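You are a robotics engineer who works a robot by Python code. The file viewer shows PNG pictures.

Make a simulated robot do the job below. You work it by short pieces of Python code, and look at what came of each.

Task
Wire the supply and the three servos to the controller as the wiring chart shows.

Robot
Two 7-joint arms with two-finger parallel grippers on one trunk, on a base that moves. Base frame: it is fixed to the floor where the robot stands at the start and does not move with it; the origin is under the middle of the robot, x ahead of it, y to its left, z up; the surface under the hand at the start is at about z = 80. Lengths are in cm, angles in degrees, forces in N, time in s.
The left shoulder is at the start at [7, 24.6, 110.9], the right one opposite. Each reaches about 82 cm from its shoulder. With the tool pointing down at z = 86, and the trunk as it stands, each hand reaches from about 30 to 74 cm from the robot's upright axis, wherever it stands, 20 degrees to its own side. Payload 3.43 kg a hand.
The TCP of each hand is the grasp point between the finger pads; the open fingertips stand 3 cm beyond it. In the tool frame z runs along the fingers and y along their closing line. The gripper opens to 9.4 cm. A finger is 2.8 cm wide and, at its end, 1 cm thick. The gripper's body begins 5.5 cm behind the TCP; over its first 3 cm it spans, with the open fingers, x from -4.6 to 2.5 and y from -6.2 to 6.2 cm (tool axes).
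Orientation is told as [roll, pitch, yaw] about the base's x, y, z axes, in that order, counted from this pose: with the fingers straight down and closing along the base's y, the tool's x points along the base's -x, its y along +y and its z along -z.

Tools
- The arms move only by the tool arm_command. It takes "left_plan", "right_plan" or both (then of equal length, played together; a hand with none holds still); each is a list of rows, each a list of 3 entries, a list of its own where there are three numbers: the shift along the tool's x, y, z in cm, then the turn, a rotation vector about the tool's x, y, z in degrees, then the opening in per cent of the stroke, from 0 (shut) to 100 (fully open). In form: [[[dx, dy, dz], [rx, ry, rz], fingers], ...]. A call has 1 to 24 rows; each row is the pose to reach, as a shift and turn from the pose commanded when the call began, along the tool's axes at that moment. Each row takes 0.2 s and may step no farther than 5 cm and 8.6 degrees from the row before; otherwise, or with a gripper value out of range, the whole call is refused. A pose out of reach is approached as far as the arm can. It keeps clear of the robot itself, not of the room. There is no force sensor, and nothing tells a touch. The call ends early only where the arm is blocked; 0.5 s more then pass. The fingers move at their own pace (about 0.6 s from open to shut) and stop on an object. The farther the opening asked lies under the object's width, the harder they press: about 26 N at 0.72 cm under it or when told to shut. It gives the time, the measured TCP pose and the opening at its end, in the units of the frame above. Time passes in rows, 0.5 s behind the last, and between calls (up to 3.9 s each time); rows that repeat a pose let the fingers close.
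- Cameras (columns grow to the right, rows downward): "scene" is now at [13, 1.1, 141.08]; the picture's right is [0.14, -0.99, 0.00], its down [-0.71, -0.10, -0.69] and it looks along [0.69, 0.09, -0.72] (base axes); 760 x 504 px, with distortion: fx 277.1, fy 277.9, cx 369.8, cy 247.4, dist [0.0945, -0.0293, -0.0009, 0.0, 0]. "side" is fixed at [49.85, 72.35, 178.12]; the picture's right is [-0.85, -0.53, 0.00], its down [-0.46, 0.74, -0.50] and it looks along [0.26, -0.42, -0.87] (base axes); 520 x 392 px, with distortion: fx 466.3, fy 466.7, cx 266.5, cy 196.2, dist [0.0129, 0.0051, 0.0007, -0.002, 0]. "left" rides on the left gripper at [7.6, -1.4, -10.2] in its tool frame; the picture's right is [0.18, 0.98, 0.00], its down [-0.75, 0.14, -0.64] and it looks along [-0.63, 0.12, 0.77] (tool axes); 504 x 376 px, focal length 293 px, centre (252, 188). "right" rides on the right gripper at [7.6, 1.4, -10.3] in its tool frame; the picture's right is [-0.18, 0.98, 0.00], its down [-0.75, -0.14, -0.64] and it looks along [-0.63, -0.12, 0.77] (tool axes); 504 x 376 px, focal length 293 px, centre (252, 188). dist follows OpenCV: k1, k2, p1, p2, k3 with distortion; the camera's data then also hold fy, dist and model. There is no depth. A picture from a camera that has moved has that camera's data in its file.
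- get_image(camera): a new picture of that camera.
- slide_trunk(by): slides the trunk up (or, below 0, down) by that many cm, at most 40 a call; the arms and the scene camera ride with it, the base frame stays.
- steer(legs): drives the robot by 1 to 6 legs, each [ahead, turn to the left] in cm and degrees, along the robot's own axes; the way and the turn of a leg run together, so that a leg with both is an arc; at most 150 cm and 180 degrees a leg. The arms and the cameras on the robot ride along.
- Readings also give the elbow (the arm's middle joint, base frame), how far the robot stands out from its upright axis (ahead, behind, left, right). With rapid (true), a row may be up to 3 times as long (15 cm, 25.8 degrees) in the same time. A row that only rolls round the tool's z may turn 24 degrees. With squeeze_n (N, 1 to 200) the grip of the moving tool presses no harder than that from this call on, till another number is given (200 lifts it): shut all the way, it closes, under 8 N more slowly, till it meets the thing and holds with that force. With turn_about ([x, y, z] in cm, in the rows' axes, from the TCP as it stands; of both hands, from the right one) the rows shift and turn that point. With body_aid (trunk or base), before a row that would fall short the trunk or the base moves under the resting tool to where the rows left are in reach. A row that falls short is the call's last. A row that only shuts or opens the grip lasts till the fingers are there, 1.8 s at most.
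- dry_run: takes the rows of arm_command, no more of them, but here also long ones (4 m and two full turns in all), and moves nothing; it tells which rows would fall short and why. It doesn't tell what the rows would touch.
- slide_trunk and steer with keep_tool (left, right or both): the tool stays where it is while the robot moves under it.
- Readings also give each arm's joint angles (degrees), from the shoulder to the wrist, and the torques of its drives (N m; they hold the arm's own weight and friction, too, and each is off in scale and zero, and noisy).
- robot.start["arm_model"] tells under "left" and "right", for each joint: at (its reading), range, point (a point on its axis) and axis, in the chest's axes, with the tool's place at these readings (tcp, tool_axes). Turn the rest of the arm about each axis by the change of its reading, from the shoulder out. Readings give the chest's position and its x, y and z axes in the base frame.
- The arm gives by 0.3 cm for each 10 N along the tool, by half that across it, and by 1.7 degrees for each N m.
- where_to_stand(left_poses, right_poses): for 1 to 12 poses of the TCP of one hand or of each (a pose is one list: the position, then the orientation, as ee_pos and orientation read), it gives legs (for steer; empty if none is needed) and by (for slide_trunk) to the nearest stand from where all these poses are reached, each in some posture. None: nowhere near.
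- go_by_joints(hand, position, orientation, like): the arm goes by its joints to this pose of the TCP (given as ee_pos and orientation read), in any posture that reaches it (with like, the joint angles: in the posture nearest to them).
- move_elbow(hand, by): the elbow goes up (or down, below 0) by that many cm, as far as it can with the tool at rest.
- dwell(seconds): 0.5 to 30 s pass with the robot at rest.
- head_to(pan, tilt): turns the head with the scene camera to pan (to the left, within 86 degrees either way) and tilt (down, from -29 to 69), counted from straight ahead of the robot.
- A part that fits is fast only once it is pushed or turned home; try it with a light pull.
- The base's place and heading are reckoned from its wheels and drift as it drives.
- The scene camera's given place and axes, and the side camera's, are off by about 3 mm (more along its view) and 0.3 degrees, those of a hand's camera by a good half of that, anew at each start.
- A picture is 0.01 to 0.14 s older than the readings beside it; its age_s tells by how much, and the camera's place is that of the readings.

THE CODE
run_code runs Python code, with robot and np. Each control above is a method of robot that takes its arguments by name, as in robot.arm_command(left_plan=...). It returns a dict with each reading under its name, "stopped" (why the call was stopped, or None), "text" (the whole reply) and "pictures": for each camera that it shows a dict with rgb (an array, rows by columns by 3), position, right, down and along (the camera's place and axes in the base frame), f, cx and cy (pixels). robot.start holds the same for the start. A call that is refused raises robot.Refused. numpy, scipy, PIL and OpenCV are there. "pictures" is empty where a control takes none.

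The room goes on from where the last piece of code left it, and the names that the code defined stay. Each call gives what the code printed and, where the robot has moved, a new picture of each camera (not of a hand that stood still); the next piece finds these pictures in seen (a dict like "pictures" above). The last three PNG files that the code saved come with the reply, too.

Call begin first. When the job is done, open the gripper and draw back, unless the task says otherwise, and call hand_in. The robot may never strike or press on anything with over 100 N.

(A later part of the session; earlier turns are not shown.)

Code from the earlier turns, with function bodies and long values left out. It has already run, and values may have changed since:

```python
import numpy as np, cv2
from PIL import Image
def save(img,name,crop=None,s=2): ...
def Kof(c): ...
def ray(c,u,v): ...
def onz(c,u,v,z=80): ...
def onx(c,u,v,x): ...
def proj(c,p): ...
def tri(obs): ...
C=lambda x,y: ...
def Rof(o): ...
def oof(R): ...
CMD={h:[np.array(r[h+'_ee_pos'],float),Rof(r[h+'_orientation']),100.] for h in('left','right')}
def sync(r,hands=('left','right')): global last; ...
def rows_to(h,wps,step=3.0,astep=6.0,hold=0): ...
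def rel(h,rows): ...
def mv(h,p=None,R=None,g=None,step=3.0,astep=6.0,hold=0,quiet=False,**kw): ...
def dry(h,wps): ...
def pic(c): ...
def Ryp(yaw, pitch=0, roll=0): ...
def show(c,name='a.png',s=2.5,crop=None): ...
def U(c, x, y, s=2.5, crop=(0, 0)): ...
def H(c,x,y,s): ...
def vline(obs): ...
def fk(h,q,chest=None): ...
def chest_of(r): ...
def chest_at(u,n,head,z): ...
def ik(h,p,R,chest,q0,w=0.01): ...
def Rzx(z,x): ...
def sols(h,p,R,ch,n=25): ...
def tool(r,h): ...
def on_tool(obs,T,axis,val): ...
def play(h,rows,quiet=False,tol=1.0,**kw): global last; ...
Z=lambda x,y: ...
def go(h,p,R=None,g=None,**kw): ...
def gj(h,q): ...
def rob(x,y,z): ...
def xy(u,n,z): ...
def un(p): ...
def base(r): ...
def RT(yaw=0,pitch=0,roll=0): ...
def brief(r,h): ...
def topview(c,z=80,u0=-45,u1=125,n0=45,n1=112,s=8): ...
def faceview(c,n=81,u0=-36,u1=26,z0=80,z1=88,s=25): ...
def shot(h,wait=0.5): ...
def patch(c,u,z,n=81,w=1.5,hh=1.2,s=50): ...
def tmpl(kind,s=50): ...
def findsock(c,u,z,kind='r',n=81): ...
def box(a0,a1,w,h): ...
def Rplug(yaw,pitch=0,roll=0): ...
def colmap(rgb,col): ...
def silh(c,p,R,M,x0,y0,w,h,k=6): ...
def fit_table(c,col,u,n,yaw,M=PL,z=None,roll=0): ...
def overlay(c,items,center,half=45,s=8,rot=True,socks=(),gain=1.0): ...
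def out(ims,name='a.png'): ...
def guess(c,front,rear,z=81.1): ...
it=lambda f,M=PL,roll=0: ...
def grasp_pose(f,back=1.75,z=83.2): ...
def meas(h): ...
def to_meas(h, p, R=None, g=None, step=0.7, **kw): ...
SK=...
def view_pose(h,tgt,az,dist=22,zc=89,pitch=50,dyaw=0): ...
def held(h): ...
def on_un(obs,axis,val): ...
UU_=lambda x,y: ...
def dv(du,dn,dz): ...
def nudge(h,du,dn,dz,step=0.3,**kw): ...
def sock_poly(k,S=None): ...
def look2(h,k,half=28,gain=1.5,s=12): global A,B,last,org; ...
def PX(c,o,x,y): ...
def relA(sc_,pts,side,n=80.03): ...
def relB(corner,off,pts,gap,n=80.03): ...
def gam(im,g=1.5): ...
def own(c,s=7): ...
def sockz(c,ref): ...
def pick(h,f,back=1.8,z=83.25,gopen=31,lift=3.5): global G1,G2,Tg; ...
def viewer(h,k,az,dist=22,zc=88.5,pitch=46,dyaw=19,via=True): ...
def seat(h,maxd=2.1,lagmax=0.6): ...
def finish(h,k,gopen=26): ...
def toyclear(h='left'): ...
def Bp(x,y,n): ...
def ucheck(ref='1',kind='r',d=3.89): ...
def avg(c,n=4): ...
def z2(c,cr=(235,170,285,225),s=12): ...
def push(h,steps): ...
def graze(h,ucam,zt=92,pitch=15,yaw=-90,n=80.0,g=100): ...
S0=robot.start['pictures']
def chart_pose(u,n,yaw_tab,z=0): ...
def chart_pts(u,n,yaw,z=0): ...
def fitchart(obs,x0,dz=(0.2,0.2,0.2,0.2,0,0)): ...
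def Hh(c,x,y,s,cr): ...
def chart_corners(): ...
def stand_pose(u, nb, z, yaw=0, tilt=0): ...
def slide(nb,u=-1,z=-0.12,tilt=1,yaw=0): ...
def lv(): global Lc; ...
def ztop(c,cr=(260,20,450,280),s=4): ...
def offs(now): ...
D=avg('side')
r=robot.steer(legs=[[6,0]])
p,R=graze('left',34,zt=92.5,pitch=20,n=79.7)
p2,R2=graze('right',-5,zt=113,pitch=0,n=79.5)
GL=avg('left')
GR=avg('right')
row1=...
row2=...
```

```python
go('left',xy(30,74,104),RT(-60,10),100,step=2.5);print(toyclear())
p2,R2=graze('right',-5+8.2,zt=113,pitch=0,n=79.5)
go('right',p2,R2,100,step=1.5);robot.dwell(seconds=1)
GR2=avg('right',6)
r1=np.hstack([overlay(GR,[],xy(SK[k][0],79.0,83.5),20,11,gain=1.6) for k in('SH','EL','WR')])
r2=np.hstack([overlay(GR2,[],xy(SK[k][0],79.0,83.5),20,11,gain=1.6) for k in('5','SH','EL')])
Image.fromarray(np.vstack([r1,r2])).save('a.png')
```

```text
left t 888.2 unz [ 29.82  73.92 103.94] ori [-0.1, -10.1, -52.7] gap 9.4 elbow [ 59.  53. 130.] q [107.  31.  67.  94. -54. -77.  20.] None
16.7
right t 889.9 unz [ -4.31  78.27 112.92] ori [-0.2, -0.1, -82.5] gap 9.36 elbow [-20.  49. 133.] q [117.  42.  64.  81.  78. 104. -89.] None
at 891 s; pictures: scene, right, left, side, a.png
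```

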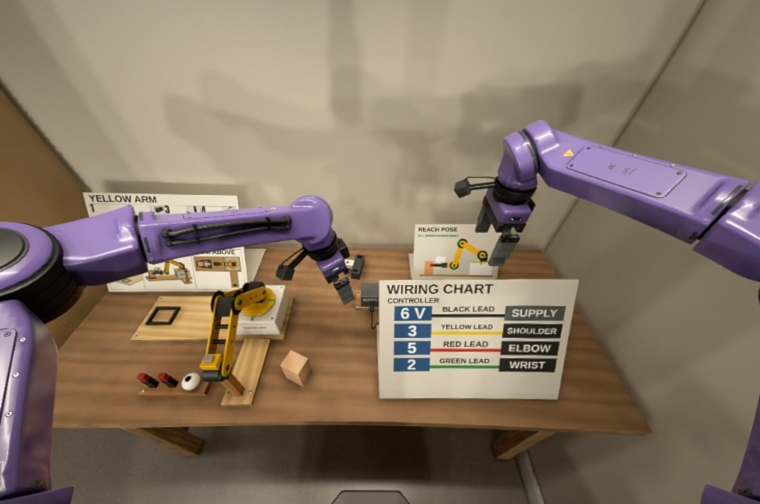

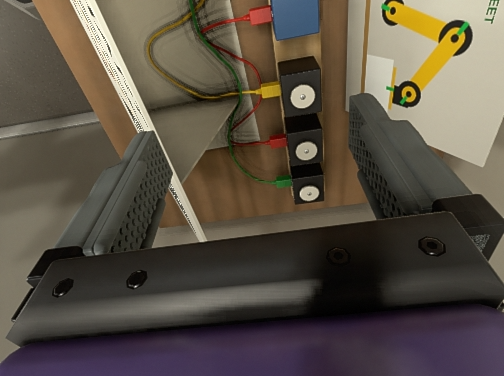

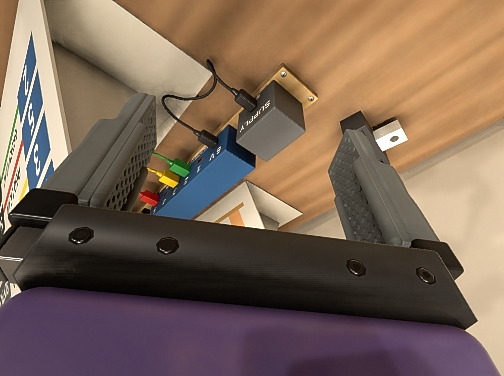

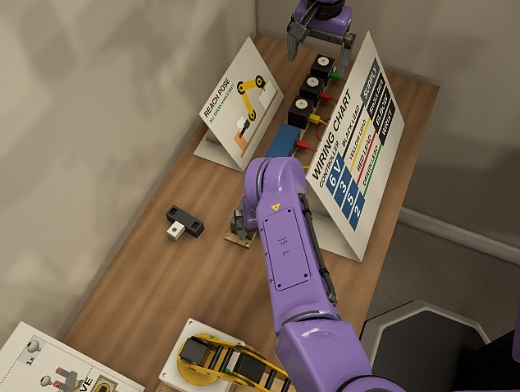

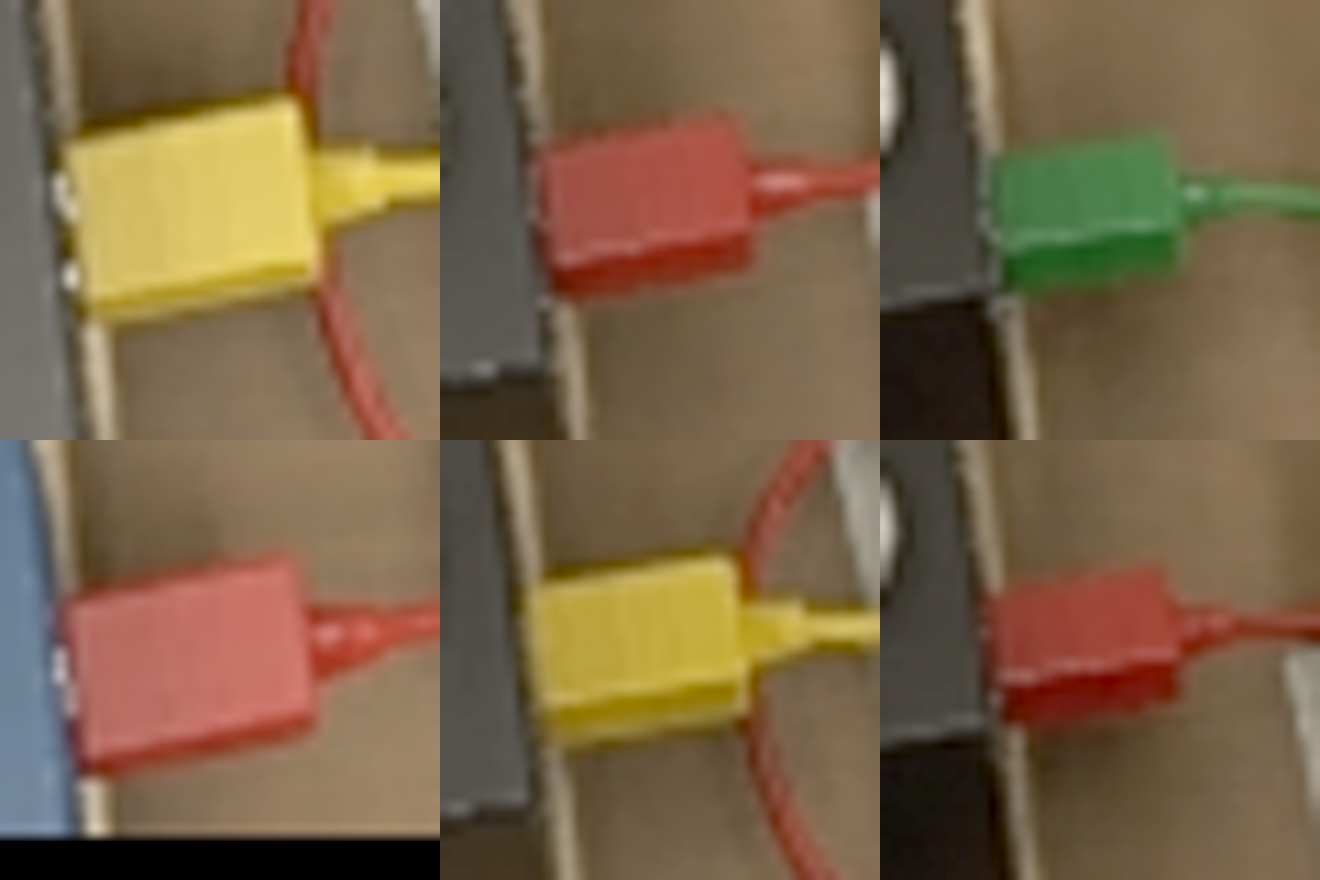

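```python
go('right',xy(-4,72,119),None,100,step=2)
go('left',xy(38,70,118),RT(-20,0),100,step=2.5);print(toyclear())
r=robot.steer(legs=[[-32,0]]);sync(r);print(base(r),r['stopped'])
r=robot.dwell(seconds=5);sync(r);brief(r,'left');brief(r,'right')
D=avg('side');S=pic('scene')
out([cv2.resize(x['rgb'][0:392,0:460],None,fx=1.8,fy=1.8,interpolation=cv2.INTER_CUBIC) for x in(S0['side'],D)])
save(S['rgb'],'b.png',(80,110,620,350),2.8)
```

```text
right t 892.4 unz [ -4.07  72.2  118.94] ori [-0.1, 0.0, -82.5] gap 9.36 elbow [-23.  45. 136.] q [128.  50.  64.  95.  77. 112. -87.] None
left t 894.4 unz [ 37.89  69.97 118.04] ori [-0.2, 0.0, -12.6] gap 9.4 elbow [ 62.  47. 139.] q [ 133.   38.   58.   99.  -27. -100.   61.] None
15.3
[ 21.49 -11.11  -0.1 ] None
left t 901.7 unz [ 37.83  38.04 118.08] ori [-0.2, 0.0, -12.6] gap 9.4 elbow [ 62.  14. 139.] q [ 133.   38.   58.   99.  -27. -100.   61.] None
right t 901.7 unz [ -4.22  40.45 118.98] ori [-0.1, 0.0, -82.5] gap 9.36 elbow [-23.  13. 136.] q [128.  50.  64.  94.  77. 112. -87.] None
at 902 s; pictures: scene, right, left, side, a.png, b.png
```

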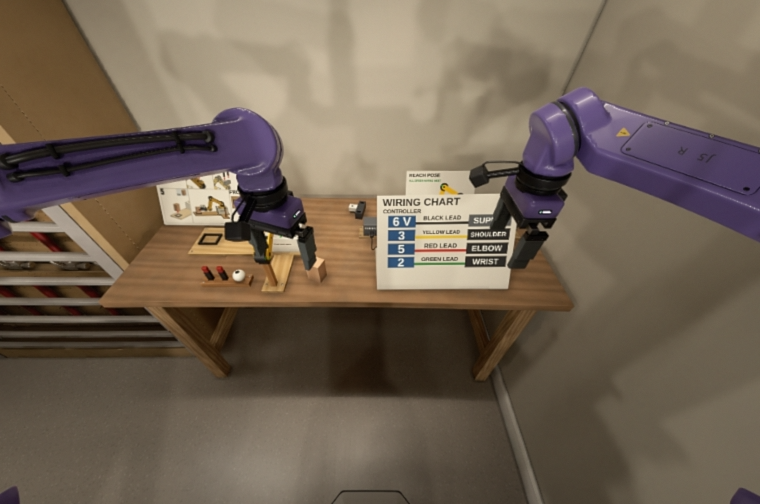

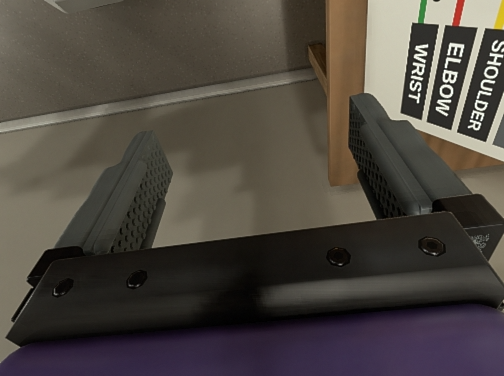

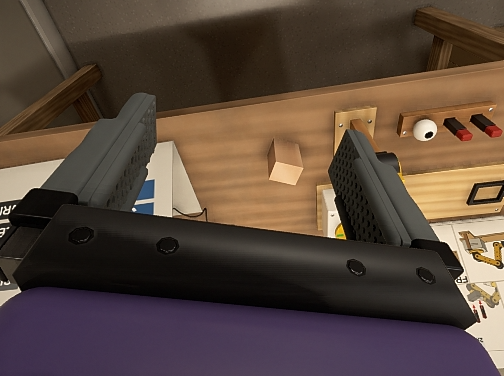

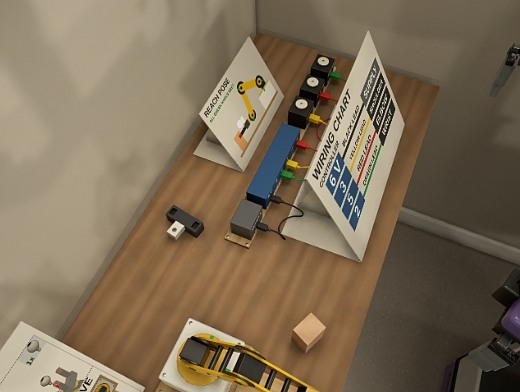

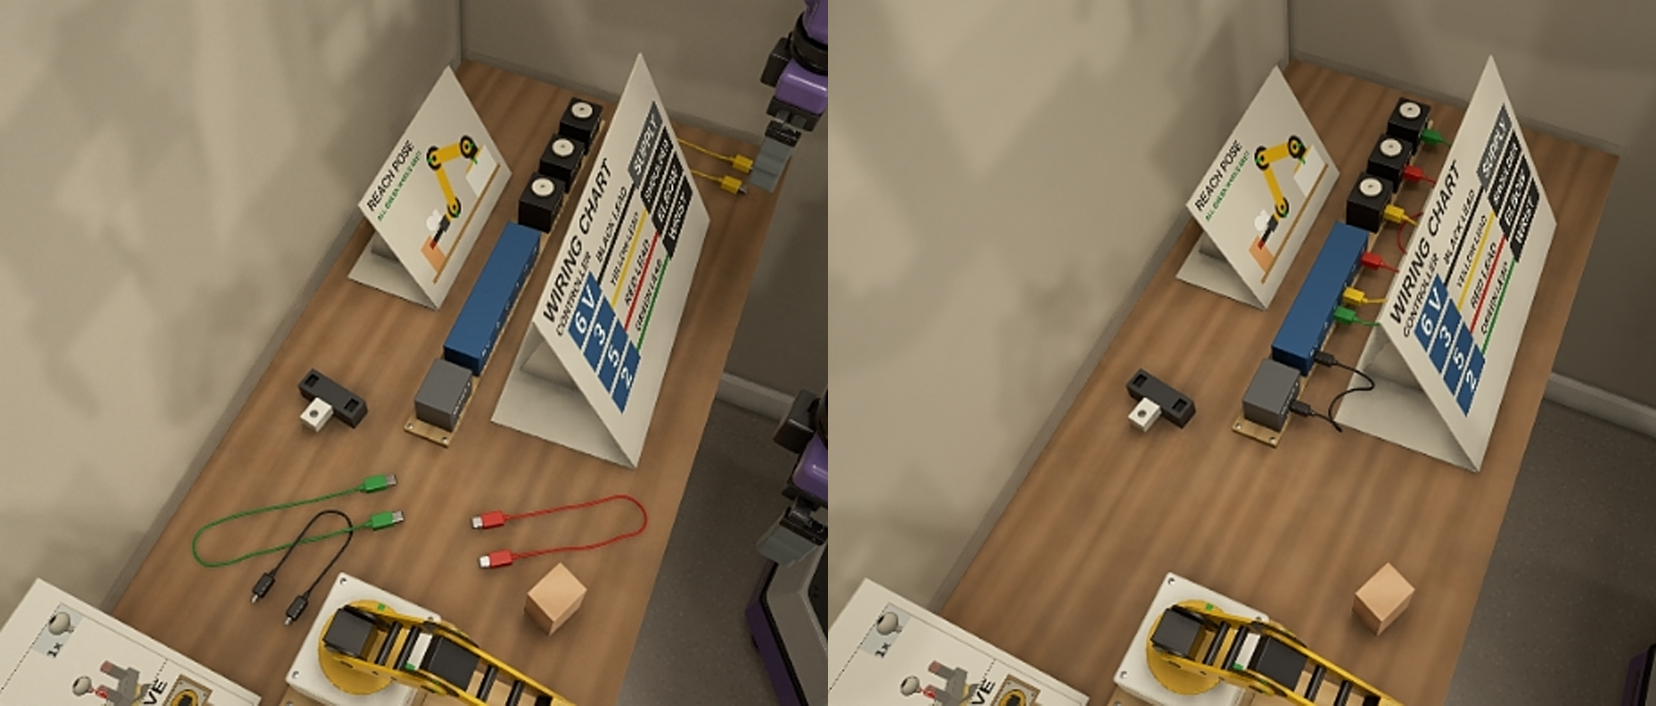

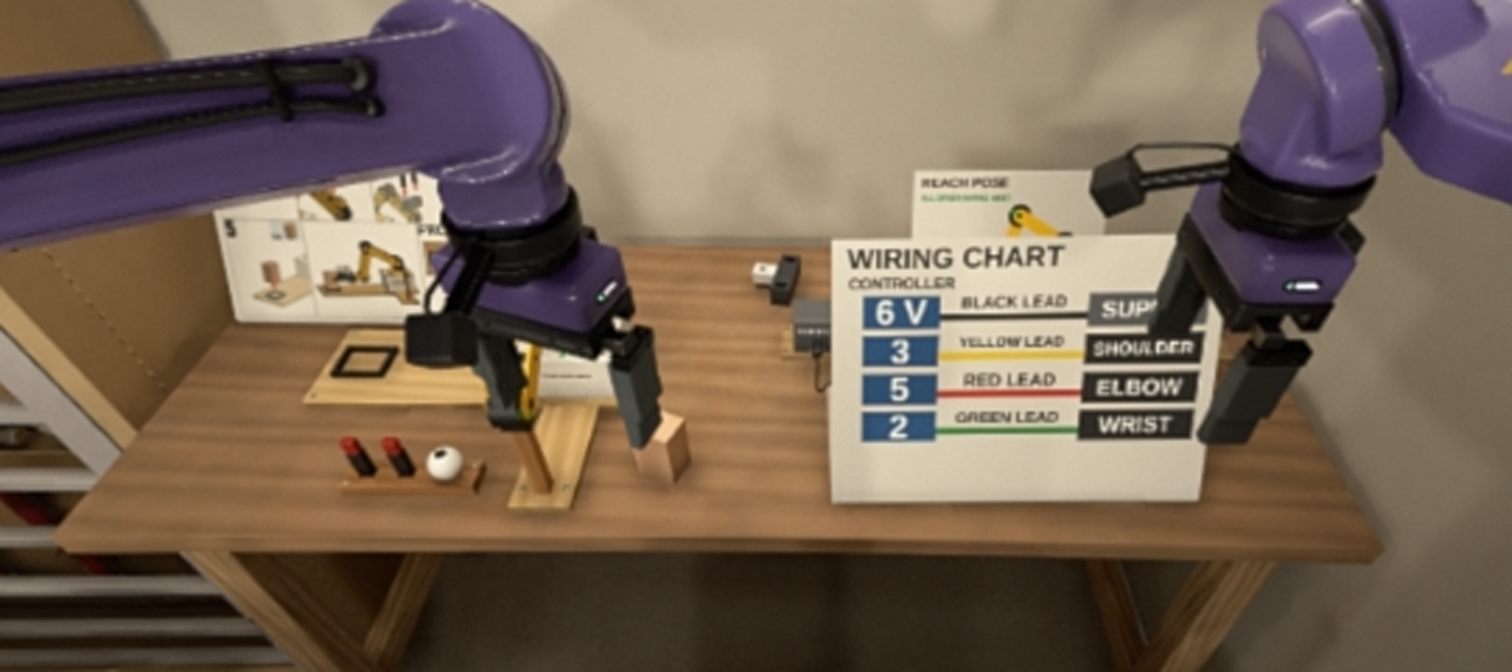

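Request:
hand_in()

```text
Handed in.
```

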